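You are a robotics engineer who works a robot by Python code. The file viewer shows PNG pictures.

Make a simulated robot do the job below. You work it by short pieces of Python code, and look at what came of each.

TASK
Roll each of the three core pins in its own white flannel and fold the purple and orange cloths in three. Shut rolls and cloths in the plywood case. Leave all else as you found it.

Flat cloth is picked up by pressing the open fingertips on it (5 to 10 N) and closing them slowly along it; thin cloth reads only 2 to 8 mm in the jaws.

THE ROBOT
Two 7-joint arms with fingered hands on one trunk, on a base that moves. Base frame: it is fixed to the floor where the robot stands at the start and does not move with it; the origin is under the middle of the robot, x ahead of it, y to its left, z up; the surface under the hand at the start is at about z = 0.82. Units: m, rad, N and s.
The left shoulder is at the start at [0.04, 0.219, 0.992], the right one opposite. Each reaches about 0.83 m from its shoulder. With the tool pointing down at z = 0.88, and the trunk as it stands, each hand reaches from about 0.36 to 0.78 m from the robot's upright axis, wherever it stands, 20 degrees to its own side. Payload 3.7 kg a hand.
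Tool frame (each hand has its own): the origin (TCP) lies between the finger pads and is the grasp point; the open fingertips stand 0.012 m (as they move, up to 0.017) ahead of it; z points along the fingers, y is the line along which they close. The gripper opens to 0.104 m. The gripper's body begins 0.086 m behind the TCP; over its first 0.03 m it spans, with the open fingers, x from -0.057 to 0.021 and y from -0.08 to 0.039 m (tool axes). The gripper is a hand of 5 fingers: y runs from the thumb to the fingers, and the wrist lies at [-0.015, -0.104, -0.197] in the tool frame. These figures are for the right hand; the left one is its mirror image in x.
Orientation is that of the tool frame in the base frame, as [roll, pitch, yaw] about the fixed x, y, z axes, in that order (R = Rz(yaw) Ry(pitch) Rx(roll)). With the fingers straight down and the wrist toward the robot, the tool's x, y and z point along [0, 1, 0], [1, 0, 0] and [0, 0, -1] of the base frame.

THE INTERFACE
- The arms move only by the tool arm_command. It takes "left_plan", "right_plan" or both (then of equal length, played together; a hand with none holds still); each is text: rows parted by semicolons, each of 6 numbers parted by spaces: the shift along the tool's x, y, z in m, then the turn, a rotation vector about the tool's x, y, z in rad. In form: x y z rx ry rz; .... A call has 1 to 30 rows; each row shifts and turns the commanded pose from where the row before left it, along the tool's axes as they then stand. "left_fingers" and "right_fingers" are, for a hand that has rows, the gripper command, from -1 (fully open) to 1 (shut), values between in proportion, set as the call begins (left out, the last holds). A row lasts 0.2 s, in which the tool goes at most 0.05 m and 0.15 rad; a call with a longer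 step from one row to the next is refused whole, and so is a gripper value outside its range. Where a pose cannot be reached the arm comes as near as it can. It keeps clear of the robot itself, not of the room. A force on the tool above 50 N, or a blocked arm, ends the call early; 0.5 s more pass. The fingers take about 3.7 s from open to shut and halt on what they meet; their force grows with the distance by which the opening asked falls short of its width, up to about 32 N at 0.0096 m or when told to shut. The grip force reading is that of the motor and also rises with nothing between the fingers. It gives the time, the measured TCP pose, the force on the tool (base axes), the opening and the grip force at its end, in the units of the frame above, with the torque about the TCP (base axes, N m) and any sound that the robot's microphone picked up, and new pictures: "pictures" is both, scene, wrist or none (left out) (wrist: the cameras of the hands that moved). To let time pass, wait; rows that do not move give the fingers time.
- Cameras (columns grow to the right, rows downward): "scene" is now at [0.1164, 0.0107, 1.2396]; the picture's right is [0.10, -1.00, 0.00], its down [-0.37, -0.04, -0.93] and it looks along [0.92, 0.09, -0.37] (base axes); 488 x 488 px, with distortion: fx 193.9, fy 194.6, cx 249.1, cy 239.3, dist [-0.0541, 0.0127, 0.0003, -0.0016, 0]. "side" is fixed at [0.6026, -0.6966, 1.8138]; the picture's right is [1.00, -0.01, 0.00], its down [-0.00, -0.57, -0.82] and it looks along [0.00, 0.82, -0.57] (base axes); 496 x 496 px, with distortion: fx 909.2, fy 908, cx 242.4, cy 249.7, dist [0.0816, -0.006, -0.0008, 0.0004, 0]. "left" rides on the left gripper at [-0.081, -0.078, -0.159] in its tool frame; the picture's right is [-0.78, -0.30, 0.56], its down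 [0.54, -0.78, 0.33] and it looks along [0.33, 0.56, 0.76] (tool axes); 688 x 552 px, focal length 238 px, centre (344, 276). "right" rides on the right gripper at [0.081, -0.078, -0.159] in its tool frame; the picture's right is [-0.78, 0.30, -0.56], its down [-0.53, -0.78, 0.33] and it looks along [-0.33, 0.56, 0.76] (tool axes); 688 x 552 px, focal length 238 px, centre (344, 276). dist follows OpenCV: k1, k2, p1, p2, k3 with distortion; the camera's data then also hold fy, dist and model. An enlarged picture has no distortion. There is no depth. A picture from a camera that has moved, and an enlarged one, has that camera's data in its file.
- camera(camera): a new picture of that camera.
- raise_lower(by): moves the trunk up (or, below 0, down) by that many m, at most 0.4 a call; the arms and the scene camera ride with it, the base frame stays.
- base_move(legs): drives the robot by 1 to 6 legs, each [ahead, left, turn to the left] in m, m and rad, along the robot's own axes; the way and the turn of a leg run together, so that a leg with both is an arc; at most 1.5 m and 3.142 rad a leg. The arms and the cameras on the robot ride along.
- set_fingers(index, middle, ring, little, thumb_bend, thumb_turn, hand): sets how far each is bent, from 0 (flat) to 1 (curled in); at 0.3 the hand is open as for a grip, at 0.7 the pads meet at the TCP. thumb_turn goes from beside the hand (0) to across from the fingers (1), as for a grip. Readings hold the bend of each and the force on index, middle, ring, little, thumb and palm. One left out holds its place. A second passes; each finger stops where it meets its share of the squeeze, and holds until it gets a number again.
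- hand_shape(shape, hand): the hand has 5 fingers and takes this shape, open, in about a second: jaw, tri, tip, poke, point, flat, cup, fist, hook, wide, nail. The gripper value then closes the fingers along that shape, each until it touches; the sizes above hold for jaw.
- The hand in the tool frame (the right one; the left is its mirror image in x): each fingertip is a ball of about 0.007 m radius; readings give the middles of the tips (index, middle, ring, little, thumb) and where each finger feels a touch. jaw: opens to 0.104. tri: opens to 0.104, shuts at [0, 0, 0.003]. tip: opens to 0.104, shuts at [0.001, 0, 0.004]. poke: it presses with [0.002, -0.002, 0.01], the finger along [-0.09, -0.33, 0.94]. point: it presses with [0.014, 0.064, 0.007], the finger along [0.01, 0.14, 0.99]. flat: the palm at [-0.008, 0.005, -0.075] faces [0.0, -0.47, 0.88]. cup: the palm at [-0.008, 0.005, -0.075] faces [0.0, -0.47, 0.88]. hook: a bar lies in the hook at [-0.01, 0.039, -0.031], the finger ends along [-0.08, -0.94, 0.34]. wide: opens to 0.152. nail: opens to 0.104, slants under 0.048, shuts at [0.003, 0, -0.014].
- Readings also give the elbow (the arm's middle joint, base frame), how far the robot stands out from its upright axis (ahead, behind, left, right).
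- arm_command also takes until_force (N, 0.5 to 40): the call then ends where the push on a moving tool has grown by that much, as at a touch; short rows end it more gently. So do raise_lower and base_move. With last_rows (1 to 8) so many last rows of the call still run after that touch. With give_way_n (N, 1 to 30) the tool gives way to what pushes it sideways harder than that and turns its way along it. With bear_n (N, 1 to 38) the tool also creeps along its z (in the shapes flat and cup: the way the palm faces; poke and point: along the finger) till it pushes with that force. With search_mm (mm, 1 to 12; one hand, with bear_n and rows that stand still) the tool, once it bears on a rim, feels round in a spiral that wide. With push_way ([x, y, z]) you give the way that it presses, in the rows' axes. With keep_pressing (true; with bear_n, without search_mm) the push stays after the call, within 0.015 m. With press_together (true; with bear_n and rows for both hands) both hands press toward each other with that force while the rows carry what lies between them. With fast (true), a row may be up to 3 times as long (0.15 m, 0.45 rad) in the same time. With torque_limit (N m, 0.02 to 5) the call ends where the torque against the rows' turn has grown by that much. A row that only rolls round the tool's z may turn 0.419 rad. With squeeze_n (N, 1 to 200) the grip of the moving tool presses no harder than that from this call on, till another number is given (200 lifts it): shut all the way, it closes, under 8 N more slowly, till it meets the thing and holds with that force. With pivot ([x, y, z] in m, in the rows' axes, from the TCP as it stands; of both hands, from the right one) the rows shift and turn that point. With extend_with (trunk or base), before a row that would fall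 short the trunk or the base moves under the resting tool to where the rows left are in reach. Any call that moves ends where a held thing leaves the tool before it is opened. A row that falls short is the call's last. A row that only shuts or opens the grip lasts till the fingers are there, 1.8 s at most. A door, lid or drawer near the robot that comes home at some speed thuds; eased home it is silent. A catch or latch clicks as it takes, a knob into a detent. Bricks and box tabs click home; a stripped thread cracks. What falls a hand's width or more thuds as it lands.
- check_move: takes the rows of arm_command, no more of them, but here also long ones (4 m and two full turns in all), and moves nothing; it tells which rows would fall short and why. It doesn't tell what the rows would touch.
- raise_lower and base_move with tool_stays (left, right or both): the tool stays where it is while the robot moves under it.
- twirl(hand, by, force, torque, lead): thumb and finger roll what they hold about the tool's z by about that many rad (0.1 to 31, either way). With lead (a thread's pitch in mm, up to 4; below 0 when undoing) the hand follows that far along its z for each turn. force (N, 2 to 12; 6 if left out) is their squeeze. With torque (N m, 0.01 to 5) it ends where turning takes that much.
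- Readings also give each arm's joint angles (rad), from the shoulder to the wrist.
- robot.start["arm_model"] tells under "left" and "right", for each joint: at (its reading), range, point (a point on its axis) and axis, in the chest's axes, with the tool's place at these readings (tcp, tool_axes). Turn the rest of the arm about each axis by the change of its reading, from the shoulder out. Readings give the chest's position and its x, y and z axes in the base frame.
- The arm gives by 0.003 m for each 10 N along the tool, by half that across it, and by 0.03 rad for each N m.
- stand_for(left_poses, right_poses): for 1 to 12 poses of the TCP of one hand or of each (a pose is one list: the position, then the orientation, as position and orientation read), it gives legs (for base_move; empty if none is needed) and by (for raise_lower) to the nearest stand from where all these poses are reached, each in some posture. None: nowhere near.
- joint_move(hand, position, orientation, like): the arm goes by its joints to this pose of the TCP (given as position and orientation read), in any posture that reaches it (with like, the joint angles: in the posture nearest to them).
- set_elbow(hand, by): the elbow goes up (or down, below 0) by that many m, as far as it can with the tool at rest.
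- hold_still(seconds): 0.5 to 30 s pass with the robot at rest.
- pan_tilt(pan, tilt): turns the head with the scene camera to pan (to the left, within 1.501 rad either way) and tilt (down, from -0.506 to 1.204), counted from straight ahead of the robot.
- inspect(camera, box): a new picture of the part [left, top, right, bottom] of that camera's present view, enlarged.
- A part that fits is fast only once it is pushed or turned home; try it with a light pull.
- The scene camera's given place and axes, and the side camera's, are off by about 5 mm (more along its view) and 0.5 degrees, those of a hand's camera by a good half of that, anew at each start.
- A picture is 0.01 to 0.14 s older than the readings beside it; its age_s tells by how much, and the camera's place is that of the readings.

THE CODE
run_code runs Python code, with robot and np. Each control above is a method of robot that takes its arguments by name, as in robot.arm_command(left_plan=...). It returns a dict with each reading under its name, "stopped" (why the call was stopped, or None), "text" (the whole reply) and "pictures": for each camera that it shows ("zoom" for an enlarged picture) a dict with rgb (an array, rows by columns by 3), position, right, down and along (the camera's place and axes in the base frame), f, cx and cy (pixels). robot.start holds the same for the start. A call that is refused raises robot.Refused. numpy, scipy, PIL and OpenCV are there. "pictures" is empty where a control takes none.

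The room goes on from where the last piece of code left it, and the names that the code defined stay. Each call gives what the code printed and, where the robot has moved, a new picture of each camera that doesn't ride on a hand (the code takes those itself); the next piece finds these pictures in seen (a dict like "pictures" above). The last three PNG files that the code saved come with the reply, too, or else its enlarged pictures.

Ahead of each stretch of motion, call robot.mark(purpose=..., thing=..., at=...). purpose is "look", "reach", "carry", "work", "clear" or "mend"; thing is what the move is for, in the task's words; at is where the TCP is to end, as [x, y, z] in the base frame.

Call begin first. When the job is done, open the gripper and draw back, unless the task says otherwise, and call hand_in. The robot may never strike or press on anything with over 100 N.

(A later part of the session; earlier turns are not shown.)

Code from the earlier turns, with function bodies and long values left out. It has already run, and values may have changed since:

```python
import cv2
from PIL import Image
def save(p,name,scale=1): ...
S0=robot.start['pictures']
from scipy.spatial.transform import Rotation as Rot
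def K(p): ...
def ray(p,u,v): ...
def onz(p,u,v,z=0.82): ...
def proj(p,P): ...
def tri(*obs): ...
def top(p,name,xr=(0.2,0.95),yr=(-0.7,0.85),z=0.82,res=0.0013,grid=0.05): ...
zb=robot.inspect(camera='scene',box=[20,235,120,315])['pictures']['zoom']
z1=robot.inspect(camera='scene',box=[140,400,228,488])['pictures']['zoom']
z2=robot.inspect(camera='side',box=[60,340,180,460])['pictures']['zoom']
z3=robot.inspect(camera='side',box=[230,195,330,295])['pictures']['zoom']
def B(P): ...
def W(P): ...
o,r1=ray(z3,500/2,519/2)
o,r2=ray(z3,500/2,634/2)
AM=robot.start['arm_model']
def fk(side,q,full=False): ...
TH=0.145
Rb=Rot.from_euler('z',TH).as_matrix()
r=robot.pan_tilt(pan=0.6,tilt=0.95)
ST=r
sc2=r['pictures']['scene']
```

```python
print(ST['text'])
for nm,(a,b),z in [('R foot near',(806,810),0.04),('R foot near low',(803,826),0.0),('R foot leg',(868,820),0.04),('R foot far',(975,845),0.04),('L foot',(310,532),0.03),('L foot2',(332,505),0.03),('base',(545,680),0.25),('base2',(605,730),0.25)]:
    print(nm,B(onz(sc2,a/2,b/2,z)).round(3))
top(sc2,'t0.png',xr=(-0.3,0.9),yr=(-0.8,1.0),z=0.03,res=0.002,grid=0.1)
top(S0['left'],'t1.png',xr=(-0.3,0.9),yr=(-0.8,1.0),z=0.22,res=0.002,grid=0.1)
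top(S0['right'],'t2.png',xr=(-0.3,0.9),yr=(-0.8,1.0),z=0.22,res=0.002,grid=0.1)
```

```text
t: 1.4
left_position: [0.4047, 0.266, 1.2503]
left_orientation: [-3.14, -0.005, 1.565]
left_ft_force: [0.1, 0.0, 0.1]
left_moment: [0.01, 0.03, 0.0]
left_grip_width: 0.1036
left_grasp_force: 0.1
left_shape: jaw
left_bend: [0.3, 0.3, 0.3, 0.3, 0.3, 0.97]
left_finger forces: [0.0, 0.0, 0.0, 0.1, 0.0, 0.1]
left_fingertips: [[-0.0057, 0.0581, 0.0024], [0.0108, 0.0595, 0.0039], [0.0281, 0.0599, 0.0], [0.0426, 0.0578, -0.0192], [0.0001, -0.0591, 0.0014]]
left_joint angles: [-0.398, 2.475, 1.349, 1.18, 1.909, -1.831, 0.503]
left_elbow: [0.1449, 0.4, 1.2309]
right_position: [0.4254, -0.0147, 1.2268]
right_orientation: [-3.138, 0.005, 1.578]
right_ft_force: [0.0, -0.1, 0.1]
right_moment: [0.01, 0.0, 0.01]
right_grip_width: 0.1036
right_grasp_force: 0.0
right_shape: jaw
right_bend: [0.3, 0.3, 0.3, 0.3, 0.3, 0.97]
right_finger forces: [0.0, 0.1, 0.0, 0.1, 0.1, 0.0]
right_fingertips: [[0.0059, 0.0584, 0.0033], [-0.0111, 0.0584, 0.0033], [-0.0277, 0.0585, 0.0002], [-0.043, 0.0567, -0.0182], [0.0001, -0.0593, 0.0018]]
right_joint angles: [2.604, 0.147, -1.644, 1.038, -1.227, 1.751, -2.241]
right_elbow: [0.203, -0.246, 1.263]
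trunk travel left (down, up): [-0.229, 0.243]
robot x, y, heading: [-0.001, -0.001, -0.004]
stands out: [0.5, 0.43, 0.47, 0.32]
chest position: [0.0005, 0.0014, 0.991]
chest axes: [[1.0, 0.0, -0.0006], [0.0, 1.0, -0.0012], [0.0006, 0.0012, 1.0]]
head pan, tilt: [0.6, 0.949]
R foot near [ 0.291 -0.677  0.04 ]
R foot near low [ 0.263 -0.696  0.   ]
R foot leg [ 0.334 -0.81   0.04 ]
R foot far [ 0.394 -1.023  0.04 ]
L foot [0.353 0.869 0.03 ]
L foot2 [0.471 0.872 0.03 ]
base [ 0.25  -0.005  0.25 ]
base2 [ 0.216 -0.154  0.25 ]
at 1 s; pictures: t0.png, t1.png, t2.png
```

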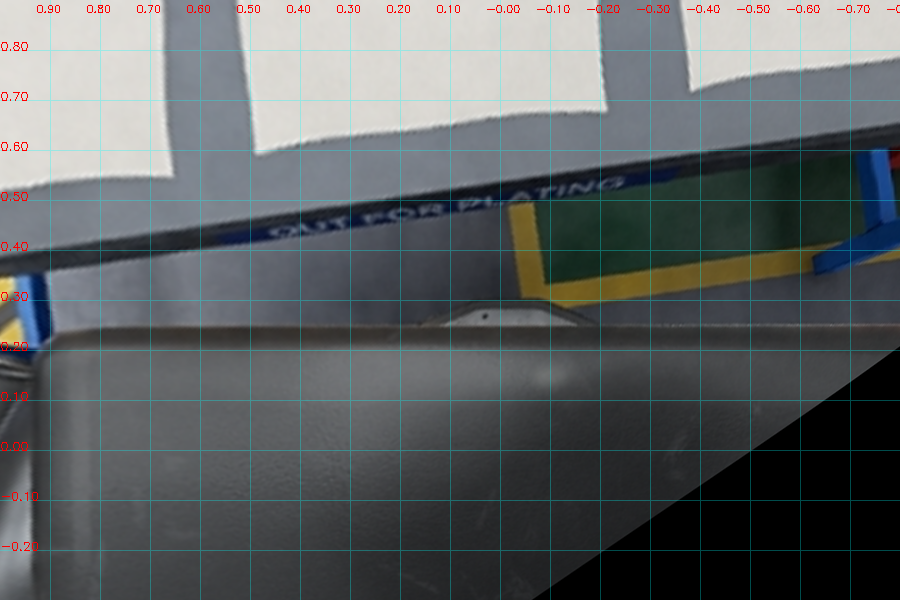

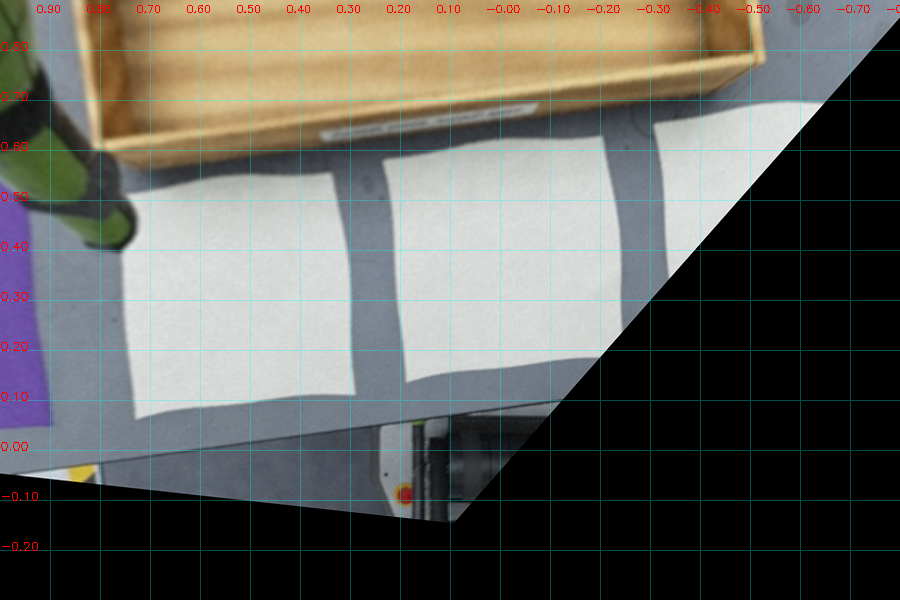

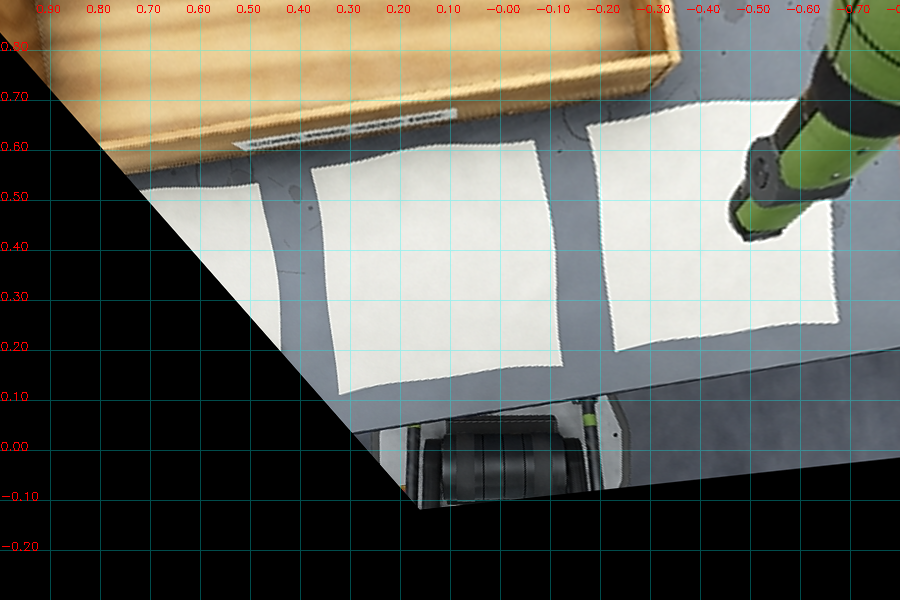

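```python
from scipy.optimize import least_squares
def Rx(a): return Rot.from_euler('x',a).as_matrix()
def Ry(a): return Rot.from_euler('y',a).as_matrix()
def Rz(a): return Rot.from_euler('z',a).as_matrix()
# bench-frame tool orientation: head = direction of tool y in the bench plane (0=+u, -90=-v), pitch about tool x (+ = wrist comes up over), lean about tool y
def ori(head,pitch=0,lean=0):
    R0=np.array([[0,1,0],[1,0,0],[0,0,-1.]])
    return Rz(np.radians(head))@R0@Ry(np.radians(lean))@Rx(np.radians(pitch))
def _rod(a,t):
    Kx=np.array([[0,-a[2],a[1]],[a[2],0,-a[0]],[-a[1],a[0],0]]);return np.eye(3)+np.sin(t)*Kx+(1-np.cos(t))*Kx@Kx
_AMc={s:(np.array(AM[s]['point']),np.array(AM[s]['axis'])/np.linalg.norm(AM[s]['axis'],axis=1)[:,None],np.array(AM[s]['at']),np.array(AM[s]['tcp']),np.array(AM[s]['tool_axes']).T,np.array(AM[s]['range'])) for s in AM}
def fk(side,q):
    p,a,at,tcp,ta,rg=_AMc[side];R=np.eye(3);t=np.zeros(3);pts=[];axs=[]
    for i in range(7):
        pts.append(R@p[i]+t);axs.append(R@a[i]);Ri=_rod(a[i],q[i]-at[i]);t=R@(p[i]-Ri@p[i])+t;R=R@Ri
    return R@tcp+t,R@ta,np.array(pts),np.array(axs)
QN={'left':np.array([0.5,0.7,-0.5,1.4,0,0.,0]),'right':np.array([0.5,0.7,-0.5,1.4,0,0.,0])}
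def ik(side,P,R,q0,qn=None,it=80,w=0.05):
    rg=_AMc[side][5];q=np.array(q0,float)
    for k in range(it):
        p,Rt,pts,axs=fk(side,q)
        e=np.r_[P-p,0.3*Rot.from_matrix(R@Rt.T).as_rotvec()]
        J=np.vstack([np.cross(axs,p-pts).T,0.3*axs.T])
        Ji=J.T@np.linalg.inv(J@J.T+1e-4*np.eye(6))
        dq=Ji@e
        if k<it-12:
            mid=rg.mean(1);h=(rg[:,1]-rg[:,0])/2;x=(q-mid)/h
            g=-0.4*x**7
            if qn is not None: g[:3]+=w*(qn-q)[:3]
            dq+=(np.eye(7)-Ji@J)@g
        n=np.abs(dq).max()
        if n>0.3:dq*=0.3/n
        q=np.clip(q+dq,rg[:,0]+0.02,rg[:,1]-0.02)
    p,Rt,pts,axs=fk(side,q)
    return q,np.linalg.norm(P-p)+0.3*np.linalg.norm(Rot.from_matrix(R@Rt.T).as_rotvec()),pts
def tochest(P,R,stand):
    u,v,h,z=stand;Rs=Rz(h);return Rs.T@(np.array(P)-[u,v,z]),Rs.T@R
def iks(side,P,R,stand,n=8,seed=0):
    Pc,Rc=tochest(P,R,stand);rs=np.random.RandomState(seed);out=[]
    for i in range(n):
        q0=QN[side]+np.r_[rs.randn(4)*0.3,rs.uniform(-2,2),rs.uniform(-1.3,1.3),rs.uniform(-2,2)]
        q,e,pts=ik(side,Pc,Rc,q0,QN[side])
        if e<0.003 and not any(np.abs(q-o[0]).max()<0.6 for o in out): out.append((q,pts))
    return out
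np.set_printoptions(precision=3,suppress=True,linewidth=160)
for s in ['left','right']:
    print(s,fk(s,np.zeros(7))[2][[3,5]],fk(s,QN[s])[2][[3,5]],fk(s,np.array([0,0,0,1.57,0,0,0]))[1])
print(ori(-90,0,20)[:,2],ori(-90,20,0)[:,2])
PINS=[B(onz(z3,(a[0]+b[0])/4,(a[1]+b[1])/4,0.839)) for a,b in [((158,607),(886,543)),((116,447),(824,387)),((76,295),(765,236))]]
print(PINS)
```

```text
left [[ 0.06   0.218 -0.316]
 [ 0.04   0.219 -0.609]] [[ 0.174  0.415 -0.209]
 [ 0.462  0.355 -0.213]] [[ 0.     0.602  0.799]
 [ 1.    -0.001  0.   ]
 [ 0.001  0.799 -0.602]]
right [[ 0.06  -0.22  -0.317]
 [ 0.04  -0.22  -0.61 ]] [[ 0.174 -0.417 -0.21 ]
 [ 0.462 -0.357 -0.214]] [[ 0.     0.602  0.798]
 [ 1.    -0.001  0.001]
 [ 0.001  0.798 -0.602]]
[ 0.342  0.    -0.94 ] [-0.     0.342 -0.94 ]
[array([0.782, 0.601, 0.839]), array([0.782, 0.656, 0.839]), array([0.782, 0.711, 0.839])]
at 1 s; pictures: none, as the robot has not moved
```

```python
def rep(side,P,R,stand,nm=''):
    o=iks(side,P,R,stand)
    u,v,h,z=stand
    if not o: print('  ',nm,'NONE')
    for q,pts in o[:3]:
        print('  ',nm,q.round(2),'elbow',(Rz(h)@pts[3]+[u,v,z]).round(2))
for stand in [(0.03,0.42,-0.15,1.10),(0.0,0.40,-0.45,1.10),(0.03,0.42,0,1.15)]:
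    print(stand)
    for lean in (20,30,40):
        rep('left',PINS[2],ori(-90,0,lean),stand,'pin3 lean%d'%lean)
    rep('left',[0.375,0.35,0.835],ori(-90),stand,'lay')
    rep('left',[0.375,0.33,0.86],ori(-90,45),stand,'tuck')
    rep('left',[0.375,0.42,0.83],ori(-90,-22),stand,'flat0')
    rep('left',[0.375,0.24,0.83],ori(-90,-22),stand,'flat1')
    rep('left',[0.66,0.33,0.85],ori(-90),stand,'case')
```

```text
(0.03, 0.42, -0.15, 1.1)
   pin3 lean20 NONE
   pin3 lean30 NONE
   pin3 lean40 [ 1.18  0.59 -0.6   0.46 -1.54  1.14  0.99] elbow [0.38 0.76 1.01]
   pin3 lean40 [ 1.16  0.56 -0.44  0.46  1.46 -1.18 -2.16] elbow [0.38 0.75 1.01]
   lay [ 0.82  0.44 -0.96  2.08  1.11 -1.4  -0.12] elbow [0.34 0.72 0.91]
   tuck [ 1.5  -0.02 -1.58  1.54  1.52 -1.69  0.14] elbow [0.41 0.56 1.08]
   flat0 [-1.12  2.47  0.48  2.18  1.32  0.31  0.07] elbow [0.36 0.78 1.2 ]
   flat0 [ 0.36  0.75 -0.57  2.18  1.43 -1.04 -0.6 ] elbow [0.23 0.82 0.88]
   flat0 [ 1.72  0.93 -2.24  2.18 -0.64  0.12  1.88] elbow [0.34 0.84 1.12]
   flat1 [ 0.62  0.24 -0.91  1.92  1.   -1.05 -0.31] elbow [0.3  0.66 0.85]
   flat1 [ 1.48  0.39 -1.9   1.92 -2.29  0.26 -2.57] elbow [0.41 0.69 1.07]
   case [ 1.36 -0.07 -0.77  0.34  1.33 -1.34 -1.18] elbow [0.4  0.55 1.05]
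   case [ 1.39 -0.05 -0.95  0.34 -1.63  1.31  1.96] elbow [0.41 0.55 1.05]
(0.0, 0.4, -0.45, 1.1)
   pin3 lean20 NONE
   pin3 lean30 NONE
   pin3 lean40 [ 0.88  0.97 -0.27  0.6   1.63 -1.2  -2.15] elbow [0.38 0.75 1.  ]
   pin3 lean40 [ 0.89  1.   -0.36  0.6  -1.44  1.18  0.99] elbow [0.38 0.75 1.  ]
   lay [-0.95  2.41  0.53  2.26  1.11 -0.22  0.59] elbow [0.41 0.67 1.23]
   lay [ 0.59  0.84 -0.68  2.26  1.17 -1.33 -0.07] elbow [0.35 0.73 0.93]
   tuck [ 1.5   0.43 -1.58  1.81 -1.6   1.69 -2.88] elbow [0.45 0.55 1.08]
   tuck [ 1.48  0.43 -1.54  1.81  1.52 -1.71  0.26] elbow [0.45 0.55 1.07]
   flat0 [-0.96  1.72  0.38  2.29  2.49 -0.19 -1.37] elbow [0.32 0.84 1.12]
   flat0 [-0.23  0.84  0.12  2.29  1.54 -1.07 -0.71] elbow [0.21 0.81 0.89]
   flat0 [ 0.4   1.49 -0.88  2.29 -1.17  0.36  2.23] elbow [0.29 0.85 1.07]
   flat1 [ 0.46  0.62 -0.68  2.12  1.03 -0.96 -0.2 ] elbow [0.33 0.68 0.87]
   flat1 [ 1.31  0.87 -1.72  2.12 -2.33  0.37 -2.66] elbow [0.42 0.69 1.04]
   case [ 1.13  0.48 -0.68  0.91  1.36 -1.42 -0.94] elbow [0.43 0.59 0.99]
(0.03, 0.42, 0, 1.15)
   pin3 lean20 NONE
   pin3 lean30 NONE
   pin3 lean40 NONE
   lay [ 0.74  0.28 -1.03  1.9   1.04 -1.36 -0.31] elbow [0.29 0.71 0.93]
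   lay [ 0.55  0.14 -0.81  1.9  -2.24  1.56  2.69] elbow [0.25 0.67 0.89]
   tuck [ 1.35 -0.2  -1.59  1.37  1.36 -1.69 -0.  ] elbow [0.37 0.56 1.08]
   flat0 [ 0.42  0.57 -0.73  1.98  1.42 -1.06 -0.79] elbow [0.19 0.8  0.91]
   flat0 [ 1.25  0.79 -1.8   1.98 -1.16  0.35  2.21] elbow [0.29 0.85 1.07]
   flat0 [ 0.52  0.65 -0.87  1.98 -1.66  0.94  2.36] elbow [0.21 0.82 0.93]
   flat1 [ 0.59  0.12 -1.    1.71  1.06 -0.98 -0.53] elbow [0.25 0.66 0.89]
   flat1 [ 1.48  0.16 -2.06  1.71 -2.35  0.08 -2.52] elbow [0.38 0.67 1.11]
   case NONE
at 1 s; pictures: none, as the robot has not moved
```

```python
def rep2(side,P,R,stand,nm,q0):
    Pc,Rc=tochest(P,R,stand);u,v,h,z=stand
    q,e,pts=ik(side,Pc,Rc,q0,np.array([0.9,0.9,-1.0,1.4,0,0,0]),it=150)
    print('  %-12s'%nm,q.round(2),'err %.3f'%e,'elbow',(Rz(h)@pts[3]+[u,v,z]).round(2));return q
for stand in [(0.0,0.45,-0.55,1.16),(0.0,0.45,-0.7,1.17),(0.0,0.5,-0.6,1.17)]:
    print(stand)
    q=np.array([0.88,0.97,-0.27,0.6,1.63,-1.2,-2.15])
    for lean in (20,25,30):
        q=rep2('left',PINS[2],ori(-90,0,lean),stand,'pin3 lean%d'%lean,q)
    q=rep2('left',[0.66,0.33,0.85],ori(-90),stand,'case',q)
    q=rep2('left',[0.375,0.35,0.835],ori(-90,0,25),stand,'lay',q)
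    q=rep2('left',[0.375,0.40,0.83],ori(-90,0,0),stand,'pinch',q)
    q=rep2('left',[0.375,0.33,0.86],ori(-90,45),stand,'tuck',q)
    q=rep2('left',[0.375,0.43,0.83],ori(-90,-22),stand,'flat0',q)
    q=rep2('left',[0.375,0.24,0.83],ori(-90,-22),stand,'flat1',q)
```

```text
(0.0, 0.45, -0.55, 1.16)
  pin3 lean20  [ 1.22  0.86 -0.55  0.05  1.55 -1.36 -2.16] err 0.026 elbow [0.45 0.71 1.1 ]
  pin3 lean25  [ 1.15  0.9  -0.7   0.13  1.79 -1.27 -2.2 ] err 0.003 elbow [0.44 0.72 1.09]
  pin3 lean30  [ 0.89  1.02 -0.6   0.49  1.89 -1.14 -2.09] err 0.000 elbow [0.41 0.76 1.06]
  case         [ 1.12  0.57 -0.96  0.88  1.57 -1.17 -0.94] err 0.000 elbow [0.45 0.62 1.05]
  lay          [ 0.68  0.86 -1.22  2.38  0.33 -1.21  0.27] err 0.000 elbow [0.39 0.73 0.99]
  pinch        [ 0.71  1.12 -1.11  2.26  1.06 -0.88  0.05] err 0.000 elbow [0.38 0.8  1.05]
  tuck         [ 1.38  0.39 -1.61  1.69  1.42 -1.61  0.28] err 0.000 elbow [0.45 0.55 1.1 ]
  flat0        [ 0.53  1.41 -1.22  2.22  1.71 -0.15 -0.76] err 0.000 elbow [0.34 0.86 1.11]
  flat1        [ 0.7   0.76 -1.16  1.98  0.82 -0.56  0.13] err 0.000 elbow [0.39 0.7  0.98]
(0.0, 0.45, -0.7, 1.17)
  pin3 lean20  [ 0.93  1.09 -0.51  0.21  1.78 -1.34 -2.13] err 0.007 elbow [0.45 0.72 1.09]
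  pin3 lean25  [ 0.7   1.17 -0.48  0.44  1.98 -1.21 -2.1 ] err 0.000 elbow [0.43 0.75 1.08]
  pin3 lean30  [ 0.42  1.21 -0.3   0.64  2.05 -1.09 -2.09] err 0.000 elbow [0.41 0.78 1.07]
  case         [ 0.99  0.84 -0.92  1.09  1.62 -1.1  -0.86] err 0.000 elbow [0.46 0.64 1.06]
  lay          [ 0.59  1.03 -1.23  2.45  0.21 -1.19  0.43] err 0.000 elbow [0.42 0.72 1.03]
  pinch        [ 0.63  1.35 -1.17  2.34  0.93 -0.7   0.21] err 0.000 elbow [0.41 0.79 1.1 ]
  tuck         [ 1.32  0.59 -1.58  1.82  1.39 -1.61  0.37] err 0.000 elbow [0.48 0.54 1.1 ]
  flat0        [ 0.47  1.59 -1.35  2.27  1.23  0.11 -0.29] err 0.000 elbow [0.38 0.83 1.16]
  flat1        [ 0.63  0.95 -1.17  2.07  0.6  -0.47  0.39] err 0.000 elbow [0.43 0.7  1.01]
(0.0, 0.5, -0.6, 1.17)
  pin3 lean20  [ 1.09  0.91 -0.72  0.23  1.79 -1.26 -2.04] err 0.000 elbow [0.45 0.75 1.09]
  pin3 lean25  [ 0.86  1.03 -0.65  0.57  1.88 -1.12 -1.94] err 0.000 elbow [0.42 0.8  1.07]
  pin3 lean30  [ 0.72  1.09 -0.59  0.74  1.93 -1.   -1.94] err 0.000 elbow [0.41 0.82 1.06]
  case         [ 1.13  0.51 -0.96  0.79  1.54 -1.13 -0.92] err 0.000 elbow [0.45 0.62 1.06]
  lay          [ 0.7   0.74 -1.24  2.27  0.3  -1.26  0.3 ] err 0.000 elbow [0.4  0.73 0.99]
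  pinch        [ 0.72  1.   -1.12  2.19  0.96 -0.93  0.15] err 0.000 elbow [0.41 0.8  1.04]
  tuck         [ 1.36  0.3  -1.59  1.53  1.41 -1.61  0.26] err 0.000 elbow [0.45 0.55 1.11]
  flat0        [ 0.55  1.3  -1.24  2.21  0.93 -0.19  0.03] err 0.000 elbow [0.38 0.87 1.09]
  flat1        [ 0.72  0.65 -1.17  1.88  0.74 -0.57  0.19] err 0.000 elbow [0.4  0.7  0.98]
at 1 s; pictures: none, as the robot has not moved
```

```python
from scipy.interpolate import PchipInterpolator
from scipy.spatial.transform import Slerp
def upd(r):
    global ST
    ST=r;return r
def pose(side,r=None):
    r=r or ST
    return B(r[side+'_position']),Rb.T@Rot.from_euler('xyz',r[side+'_orientation']).as_matrix()
def wpose(P,R): return [float(x) for x in W(P)],[float(x) for x in Rot.from_matrix(Rb@R).as_euler('xyz')]
def stand_now():
    x,y,h=ST['robot x, y, heading'];p=B([x,y,0]);return (p[0],p[1],h-TH,ST['chest position'][2])
def show(side='left',r=None):
    r=r or ST;P,R=pose(side,r)
    print(side,'t',r['t'],'stop:',r['stopped'],'P',P.round(4),'y',R[:,1],'z',R[:,2],'F',B(r[side+'_ft_force']).round(1),'w',r[side+'_grip_width'],'g',r[side+'_grasp_force'],'ff',r[side+'_finger forces'])
    print('    q',np.array(r[side+'_joint angles']).round(2),'elbow',B(r[side+'_elbow']).round(3),'stand',np.round(stand_now(),3))
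    ex=[l for l in r['text'].split('\n') if not any(l.startswith(k) for k in ['left_','right_','t:','trunk','robot x','stands','chest','head'])]
    if ex: print('    ',ex)
def gv(w): return float(np.clip(1-2*w/0.104,-1,1))
def leg_to(u,v,h):
    u0,v0,h0,_=stand_now();d=Rz(-h0)[:2,:2]@np.array([u-u0,v-v0]);t=h-h0
    if abs(t)>1e-3:
        V=np.array([[np.sin(t),-(1-np.cos(t))],[1-np.cos(t),np.sin(t)]])/t;d=np.linalg.solve(V,d)
    return [float(d[0]),float(d[1]),float(t)]
def mark(p,thing,P): robot.mark(purpose=p,thing=thing,at=[round(float(x),3) for x in W(P)])
def samples(start,wps,step=0.035,rstep=0.12,n=None,ease=True):
    Ps=np.array([start[0]]+[w[0] for w in wps],float);Rs=Rot.from_matrix(np.array([start[1]]+[w[1] for w in wps]))
    d=[max(np.linalg.norm(Ps[i+1]-Ps[i])/step,(Rs[i].inv()*Rs[i+1]).magnitude()/rstep,1e-3) for i in range(len(wps))]
    s=np.r_[0,np.cumsum(d)]
    if len(wps)>1:
        from scipy.interpolate import CubicHermiteSpline
        D=PchipInterpolator(s,Ps).derivative()(s);D[0]=(Ps[1]-Ps[0])/d[0];D[-1]=(Ps[-1]-Ps[-2])/d[-1]
        fp=CubicHermiteSpline(s,Ps,D)
    else: fp=lambda t:Ps[0]+np.outer(t/s[-1],Ps[1]-Ps[0])
    fr=Slerp(s,Rs)
    N=n or max(1,int(np.ceil(s[-1]+(1.5 if ease and s[-1]>2 else 0))))
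    while True:
        w=np.ones(N)
        if ease and N>4: w[0]=w[-1]=0.45;w[1]=w[-2]=0.8
        t=np.minimum(np.cumsum(w)/w.sum()*s[-1],s[-1])
        out=list(zip(fp(t),fr(t).as_matrix()))
        rw=rows(start,out)
        if n or (np.linalg.norm(rw[:,:3],axis=1).max()<0.049 and np.linalg.norm(rw[:,3:],axis=1).max()<0.148): return out
        N+=1
def rows(start,out):
    P,R=start;rw=[]
    for p,r in out:
        rw.append(np.r_[R.T@(p-P),Rot.from_matrix(R.T@r).as_rotvec()]);P,R=p,r
    return np.array(rw)
def txt(rw): return '; '.join(' '.join('%.5f'%x for x in r) for r in rw)
def go(side,wps,w=None,step=0.035,rstep=0.12,n=None,ease=True,hold=0,check=False,**kw):
    st=pose(side);rw=rows(st,samples(st,wps,step,rstep,n,ease)) if wps else np.zeros((0,6))
    if hold: rw=np.vstack([rw,np.zeros((hold,6))])
    if check: return robot.check_move(**{side+'_plan':txt(rw)})['text']
    a={side+'_plan':txt(rw)}
    if w is not None: a[side+'_fingers']=gv(w)
    r=upd(robot.arm_command(**a,**kw));show(side);return r
def cam(c): return robot.camera(camera=c)['pictures'][c]
def zoom(c,P,size=0.25,name=None,scale=1.6):
    p=cam(c);uv=proj(p,W(P))[0];h=size/2*p['f']/np.dot(W(P)-p['position'],p['along']);H,Wd=p['rgb'].shape[:2]
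    h=min(h,H/2-1);uv=np.clip(uv,[h,h],[Wd-h,H-h])
    z=robot.inspect(camera=c,box=[int(uv[0]-h),int(uv[1]-h),int(uv[0]+h),int(uv[1]+h)])['pictures']['zoom']
    if name: save(z,name,scale)
    return z
def bcam(p):
    q=dict(p)
    for k in ['position','right','down','along']: q[k]=B(p[k])
    return q
mark('reach','first core pin',PINS[0])
upd(robot.raise_lower(by=0.18))
lg=leg_to(0.0,0.5,-0.6);print(lg)
r=upd(robot.base_move(legs=[lg]));show()
save(r['pictures']['scene'],'s.png',2)
```

```text
[-0.1837103240234714, 0.47052417731872065, -0.45099999999999996]
left t 7.5 stop: None P [0.485 0.492 1.43 ] y [ 0.824 -0.567 -0.004] z [ 0.001  0.008 -1.   ] F [-0.1 -0.2  0.1] w 0.1036 g 0.1 ff [0.0, 0.0, 0.0, 0.1, 0.0, 0.0]
    q [-0.4   2.48  1.35  1.18  1.91 -1.83  0.5 ] elbow [0.346 0.752 1.411] stand [ 0.002  0.503 -0.599  1.171]
at 7 s; pictures: scene, side, s.png
```

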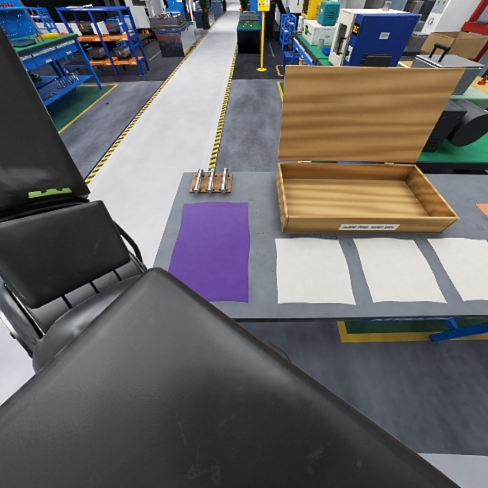

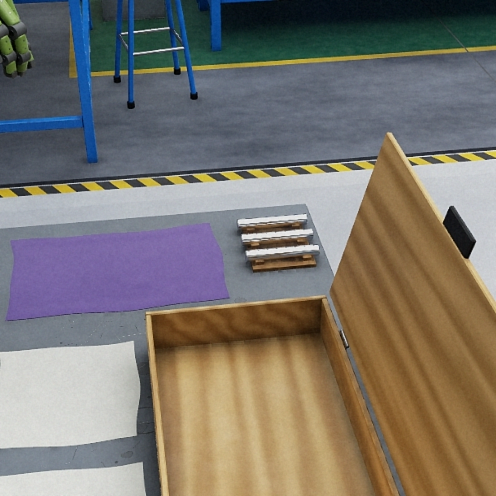

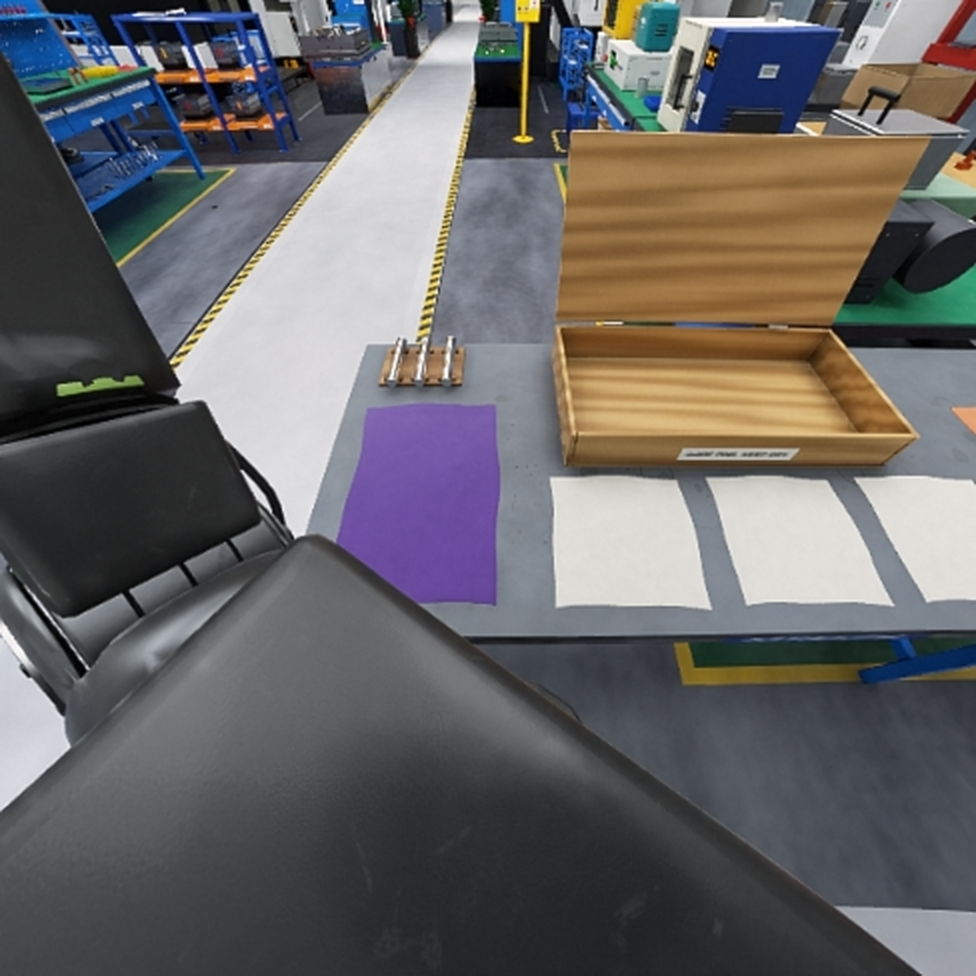

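```python
sc3=cam('scene');sd3=cam('side');L3=cam('left');R3=cam('right')
def topb(p,name,ur=(0.18,0.92),vr=(-0.75,0.85),z=0.82,res=0.0013,grid=0.05):
    return top(bcam(p),name,xr=ur,yr=vr,z=z,res=res,grid=grid)
topb(sc3,'a.png');topb(R3,'b.png');topb(L3,'c.png')
```

```text
at 7 s; pictures: a.png, b.png, c.png
```

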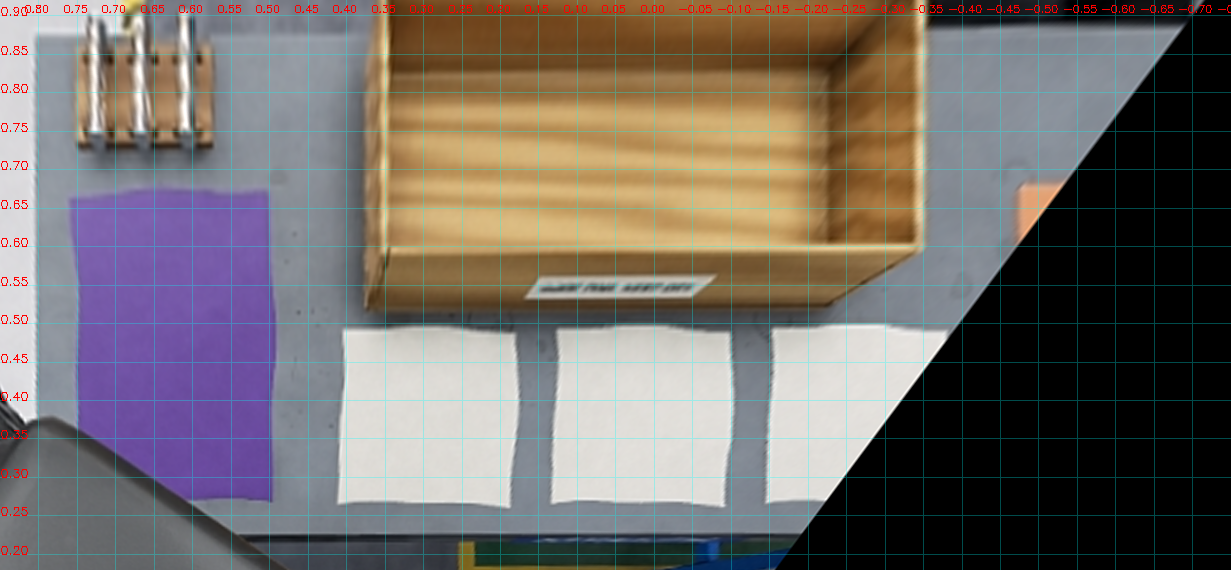

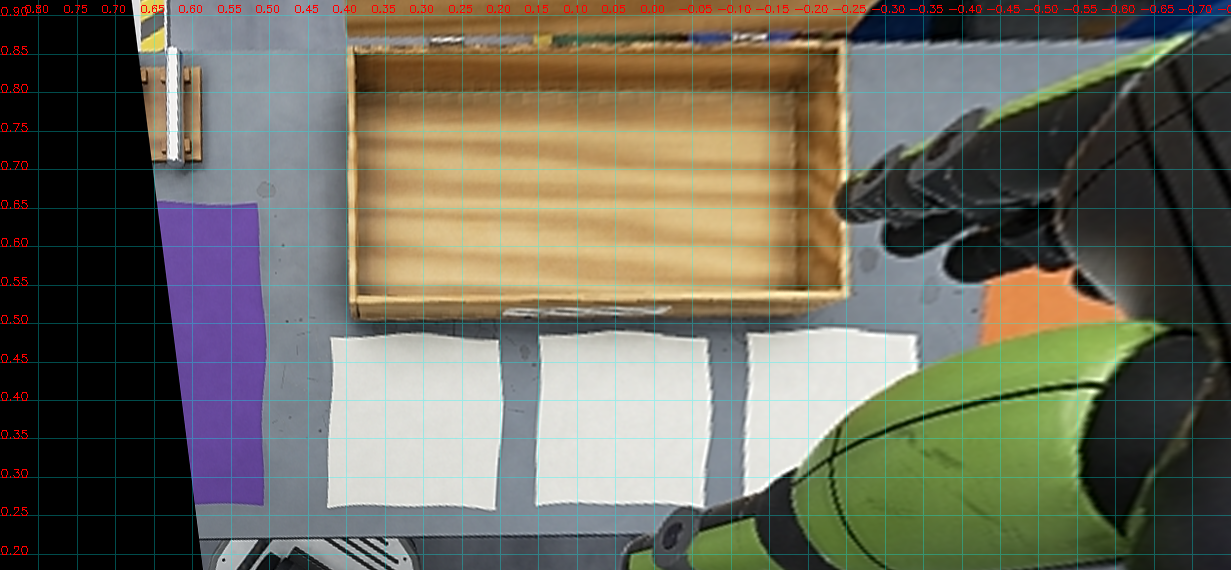

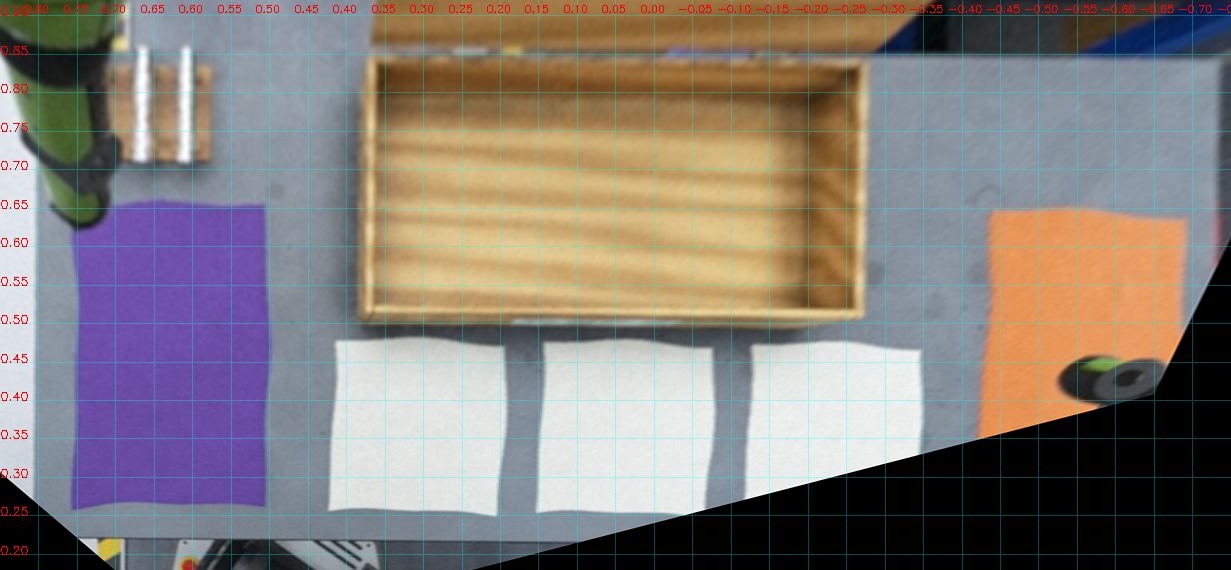

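```python
F0={'LfL':(0.479,0.417),'LfR':(0.476,0.197),'LnL':(0.257,0.423),'LnR':(0.253,0.205),
'MfL':(0.48,0.146),'MfR':(0.474,-0.074),'MnL':(0.258,0.152),'MnR':(0.256,-0.067),
'RfL':(0.48,-0.126),'RfR':(0.475,-0.345),'RnL':(0.26,-0.118),'RnR':(0.258,-0.337),
'PfL':(0.654,0.757),'PfR':(0.655,0.507),'PnL':(0.255,0.757),'PnR':(0.262,0.505),
'OfL':(0.655,-0.437),'OfR':(0.645,-0.69),'OnL':(0.27,-0.41),'OnR':(0.26,-0.665)}
views=[('scene',S0['scene']),('scene',sc2),('scene',sc3),('side',sd3),('left',S0['left']),('left',L3),('right',S0['right']),('right',R3)]
def mask_for(im,k):
    h=cv2.cvtColor(im,cv2.COLOR_RGB2HSV).astype(float)
    if k in 'LMR': return (h[...,2]>178)&(h[...,1]<45)
    if k=='P': return (h[...,0]>122)&(h[...,0]<150)&(h[...,1]>60)
    return (h[...,0]<20)&(h[...,1]>100)&(h[...,2]>170)
obs=[];tiles=[]
for vi,(cn,p) in enumerate(views):
    row=[]
    for k,(u,v) in F0.items():
        res=0.001;hw=0.045
        im=top(bcam(p),None,xr=(u-hw,u+hw),yr=(v-hw,v+hw),z=0.821,res=res,grid=0)[:90,:90].copy()
        m=mask_for(im,k[0]).astype(np.uint8);m=cv2.morphologyEx(m,cv2.MORPH_OPEN,np.ones((2,2),np.uint8))
        su=-1 if k[1]=='f' else 1; sv=-1 if k[2]=='L' else 1
        n,lab=cv2.connectedComponents(m);c=lab[45-su*30,45-sv*30]
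        if c>0 and (im.sum(2)==0).mean()<0.15:
            ii,jj=np.nonzero(lab==c);a=np.argmax(su*ii+sv*jj)
            g=cv2.cvtColor(im,cv2.COLOR_RGB2GRAY).astype(np.float32) if k[0] in 'LMR' else (im[...,2].astype(np.float32)-im[...,1] if k[0]=='P' else im[...,0].astype(np.float32)-im[...,2])
            q=cv2.cornerSubPix(cv2.GaussianBlur(g,(0,0),1),np.array([[[jj[a],ii[a]]]],np.float32),(10,10),(3,3),(3,40,0.01))[0,0]
            if abs(q[0]-45)<30 and abs(q[1]-45)<30:
                uv=proj(p,W([u+hw-q[1]*res,v+hw-q[0]*res,0.821]))[0];obs.append((vi,k,uv));cv2.circle(im,(int(q[0]),int(q[1])),2,(255,0,0),-1)
        row.append(cv2.resize(im,(70,70)))
    tiles.append(np.hstack(row))
Image.fromarray(np.vstack(tiles)).save('a.png')
CN=['scene','side','left','right'];keys=list(F0)
def corr(p,x):
    A=np.array([p['right'],p['down'],p['along']]).T;q=dict(p)
    q['position']=np.array(p['position'])+A@x[:3];A2=A@Rot.from_rotvec(x[3:]).as_matrix()
    q['right'],q['down'],q['along']=A2.T;return q
def resid(x):
    cs=x[:24].reshape(4,6);X=x[24:64].reshape(20,2);z=x[64];ex=x[65:].reshape(-1,6);out=[]
    V=[corr(corr(p,cs[CN.index(cn)]),ex[i]) for i,(cn,p) in enumerate(views)]
    for vi,k,uv in obs:
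        out+=list((onz(V[vi],*uv,z)-W([*X[keys.index(k)],z]))[:2]/0.0015)
    sg=np.array([[.004,.004,.007,.007,.007,.007]]*2+[[.003,.003,.004,.005,.005,.005]]*2)
    out+=list((cs/sg).ravel())+list((ex/np.array([.0015]*3+[.0025]*3)).ravel())+[(z-0.821)/0.004]+list((X-np.array(list(F0.values()))).ravel()/0.1)
    return np.array(out)
x0=np.r_[np.zeros(24),np.array(list(F0.values())).ravel(),0.821,np.zeros(48)]
sol=least_squares(resid,x0,loss='soft_l1',x_scale=0.003,max_nfev=40)
x=sol.x;print(x[:24].reshape(4,6)*1000,x[64]);print(dict(zip(keys,x[24:64].reshape(20,2).round(4).tolist())))
rr=resid(x)[:2*len(obs)].reshape(-1,2)*1.5;print(len(obs),np.median(np.abs(rr)),[(o[0],o[1],e.round(0)) for o,e in zip(obs,rr) if np.abs(e).max()>3])
CAL=dict(zip(CN,x[:24].reshape(4,6)));FC=dict(zip(keys,x[24:64].reshape(20,2)))
```

```text
[[-4.208  3.009  8.233 -5.427 -3.584  2.516]
 [-0.649 -0.034  0.015  1.663 -6.263 -4.603]
 [-3.908 -1.845  2.427 -5.873  0.27  -8.87 ]
 [ 3.265  0.1    1.862 -4.674  4.177  4.788]] 0.8221565857187787
{'LfL': [0.4814, 0.4144], 'LfR': [0.4759, 0.1966], 'LnL': [0.2597, 0.4209], 'LnR': [0.2545, 0.2022], 'MfL': [0.4814, 0.1438], 'MfR': [0.4763, -0.0743], 'MnL': [0.2598, 0.1506], 'MnR': [0.2548, -0.0687], 'RfL': [0.4815, -0.1267], 'RfR': [0.4767, -0.3466], 'RnL': [0.2606, -0.1202], 'RnR': [0.2548, -0.34], 'PfL': [0.6472, 0.7602], 'PfR': [0.6548, 0.5095], 'PnL': [0.255, 0.757], 'PnR': [0.264, 0.5035], 'OfL': [0.6582, -0.4369], 'OfR': [0.6474, -0.6862], 'OnL': [0.2671, -0.4139], 'OnR': [0.2572, -0.6691]}
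89 0.3218949367796431 [(0, 'PfL', array([ -5., -14.])), (1, 'PfR', array([-9.,  4.])), (4, 'LfL', array([  1., -12.])), (7, 'RnL', array([8., 2.]))]
at 7 s; pictures: a.png
```

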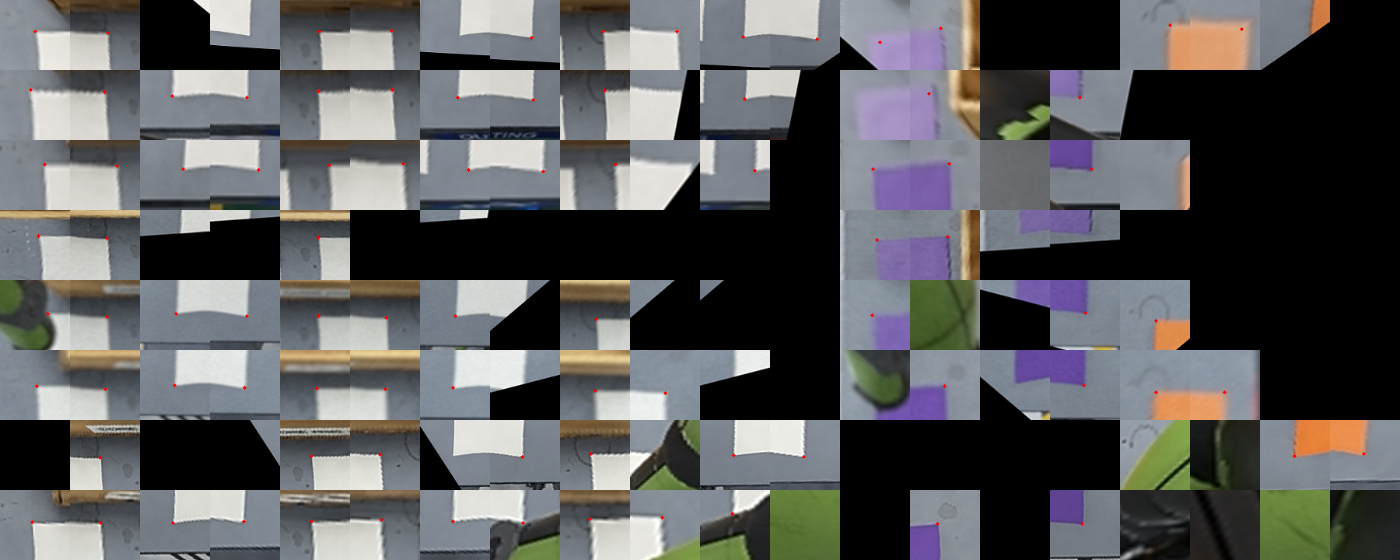

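```python
def fixz(z,p,c):
    q=corr(p,CAL[c]);A=np.array([p['right'],p['down'],p['along']]).T;A2=np.array([q['right'],q['down'],q['along']]).T;D=A2@np.linalg.inv(A)
    o=dict(z);o['position']=q['position']
    for k in ['right','down','along']:o[k]=D@np.array(z[k])
    return o
def cam(c): return corr(robot.camera(camera=c)['pictures'][c],CAL[c])
def zoom(c,P,size=0.25,name=None,scale=1.6):
    p0=robot.camera(camera=c)['pictures'][c];p=corr(p0,CAL[c]);uv=proj(p,W(P))[0];h=size/2*p['f']/np.dot(W(P)-p['position'],p['along']);H,Wd=p['rgb'].shape[:2]
    h=min(h,H/2-1);uv=np.clip(uv,[h,h],[Wd-h,H-h])
    z=robot.inspect(camera=c,box=[int(uv[0]-h),int(uv[1]-h),int(uv[0]+h),int(uv[1]+h)])['pictures']['zoom']
    z=fixz(z,p0,c)
    if name: save(z,name,scale)
    return z
z3c=fixz(z3,S0['side'],'side')
PINS=[B(onz(z3c,(a[0]+b[0])/4,(a[1]+b[1])/4,0.840)) for a,b in [((158,607),(886,543)),((116,447),(824,387)),((76,295),(765,236))]]
print(PINS)
c0={k:corr(S0[k],CAL[k]) for k in CN};sc,L,R_,sd=c0['scene'],c0['left'],c0['right'],c0['side'];s3=corr(sc3,CAL['scene'])
def tb(nm,*o):
    X,e=tri(*o);print(nm,B(X).round(4),e);return B(X)
tb('box front R top',(sc,635/2,603/2),(L,936/1.5,279/1.5),(R_,462/1.5,491/1.5),(s3,918/2,436/2))
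tb('box front L top',(sc,172/2,617/2),(L,549/1.5,559/1.5),(sd,146,312),(s3,572/2,434/2))
tb('box back L top',(sc,281/2,506/2),(R_,111/1.5,108/1.5),(sd,326,296),(s3,556/2,324/2))
tb('box back R top',(sc,581/2,503/2),(R_,501/1.5,341/1.5),(L,730/1.5,192/1.5),(s3,832/2,328/2))
tb('lid L top',(sc,271/2,346/2),(L,338/1.5,324/1.5),(sd,388,132),(s3,570/2,133/2))
tb('lid R top',(sc,580/2,343/2),(R_,626/1.5,196/1.5),(s3,928/2,138/2))
zp=zoom('scene',PINS[1],0.25);topb(zp,'a.png',ur=(0.68,0.88),vr=(0.55,0.77),z=0.84,res=0.0003,grid=0.01)
stand=stand_now()
q=rep2('left',PINS[0]+[-0.03,0,0.08],ori(-90,0,20),stand,'pre',np.array([0.86,1.03,-0.65,0.57,1.88,-1.12,-1.94]));QPRE=q
rep2('left',PINS[0],ori(-90,0,20),stand,'pin',q)
```

```text
[array([0.771, 0.607, 0.84 ]), array([0.771, 0.662, 0.84 ]), array([0.771, 0.717, 0.84 ])]
box front R top [ 0.505 -0.191  0.905] [0.0016, 0.0016, 0.0014, 0.0006]
box front L top [0.505 0.382 0.903] [0.0008, 0.0044, 0.0019, 0.002]
box back L top [0.8   0.383 0.906] [0.004, 0.0037, 0.002, 0.0007]
box back R top [ 0.799 -0.191  0.906] [0.0043, 0.0038, 0.002, 0.0029]
lid L top [0.88  0.384 1.195] [0.0037, 0.0021, 0.0031, 0.0027]
lid R top [ 0.883 -0.192  1.195] [0.0008, 0.0008, 0.001]
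  pre          [ 0.94  1.16 -0.81  1.13  1.77 -1.07 -1.33] err 0.000 elbow [0.42 0.83 1.1 ]
  pin          [ 0.92  0.96 -0.78  0.77  1.78 -1.04 -1.6 ] err 0.000 elbow [0.43 0.78 1.07]
at 7 s; pictures: a.png
```

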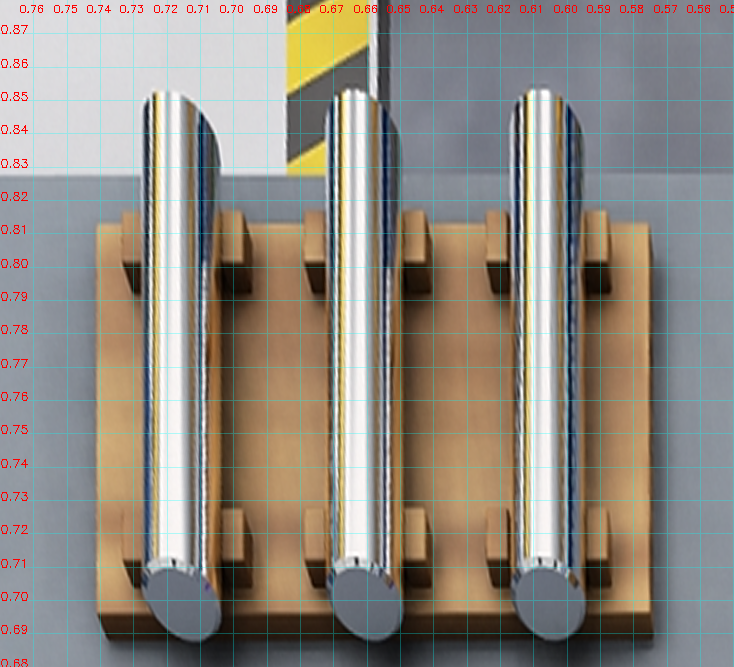

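```python
PINS=[np.array([0.770,v,0.840]) for v in (0.606,0.661,0.716)]
Ppre=PINS[0]+[-0.03,0,0.085];Rp=ori(-90,0,20)
q0=np.array(ST['left_joint angles']);st=stand_now()
for t in np.linspace(0,1,6):
    p,Rt,pts,_=fk('left',q0+(QPRE-q0)*t);print((Rz(st[2])@p+[st[0],st[1],st[3]]).round(2),(Rz(st[2])@pts[3]+[st[0],st[1],st[3]]).round(2))
mark('reach','first core pin',PINS[0])
p,o=wpose(Ppre,Rp)
r=upd(robot.joint_move(hand='left',position=p,orientation=o,like=[float(a) for a in QPRE]));show()
l=cam('left');save(l,'l.png',1.5)
zp=zoom('left',PINS[1],0.25);topb(zp,'a.png',ur=(0.68,0.88),vr=(0.55,0.77),z=0.84,res=0.0003,grid=0.01)
```

```text
[0.48 0.49 1.43] [0.35 0.75 1.41]
[0.58 0.65 1.41] [0.33 0.84 1.37]
[0.64 0.78 1.31] [0.32 0.9  1.3 ]
[0.69 0.82 1.16] [0.34 0.92 1.21]
[0.73 0.75 1.01] [0.37 0.89 1.14]
[0.74 0.61 0.92] [0.42 0.83 1.1 ]
left t 12.2 stop: None P [0.74  0.606 0.925] y [-0. -1.  0.] z [ 0.34 -0.   -0.94] F [0.9 0.6 0.6] w 0.1036 g 0.1 ff [0.0, 0.0, 0.1, 0.1, 0.0, 0.0]
    q [ 0.92  1.16 -0.75  1.17  1.73 -1.1  -1.29] elbow [0.417 0.83  1.098] stand [ 0.002  0.503 -0.599  1.172]
at 12 s; pictures: scene, side, l.png, a.png
```

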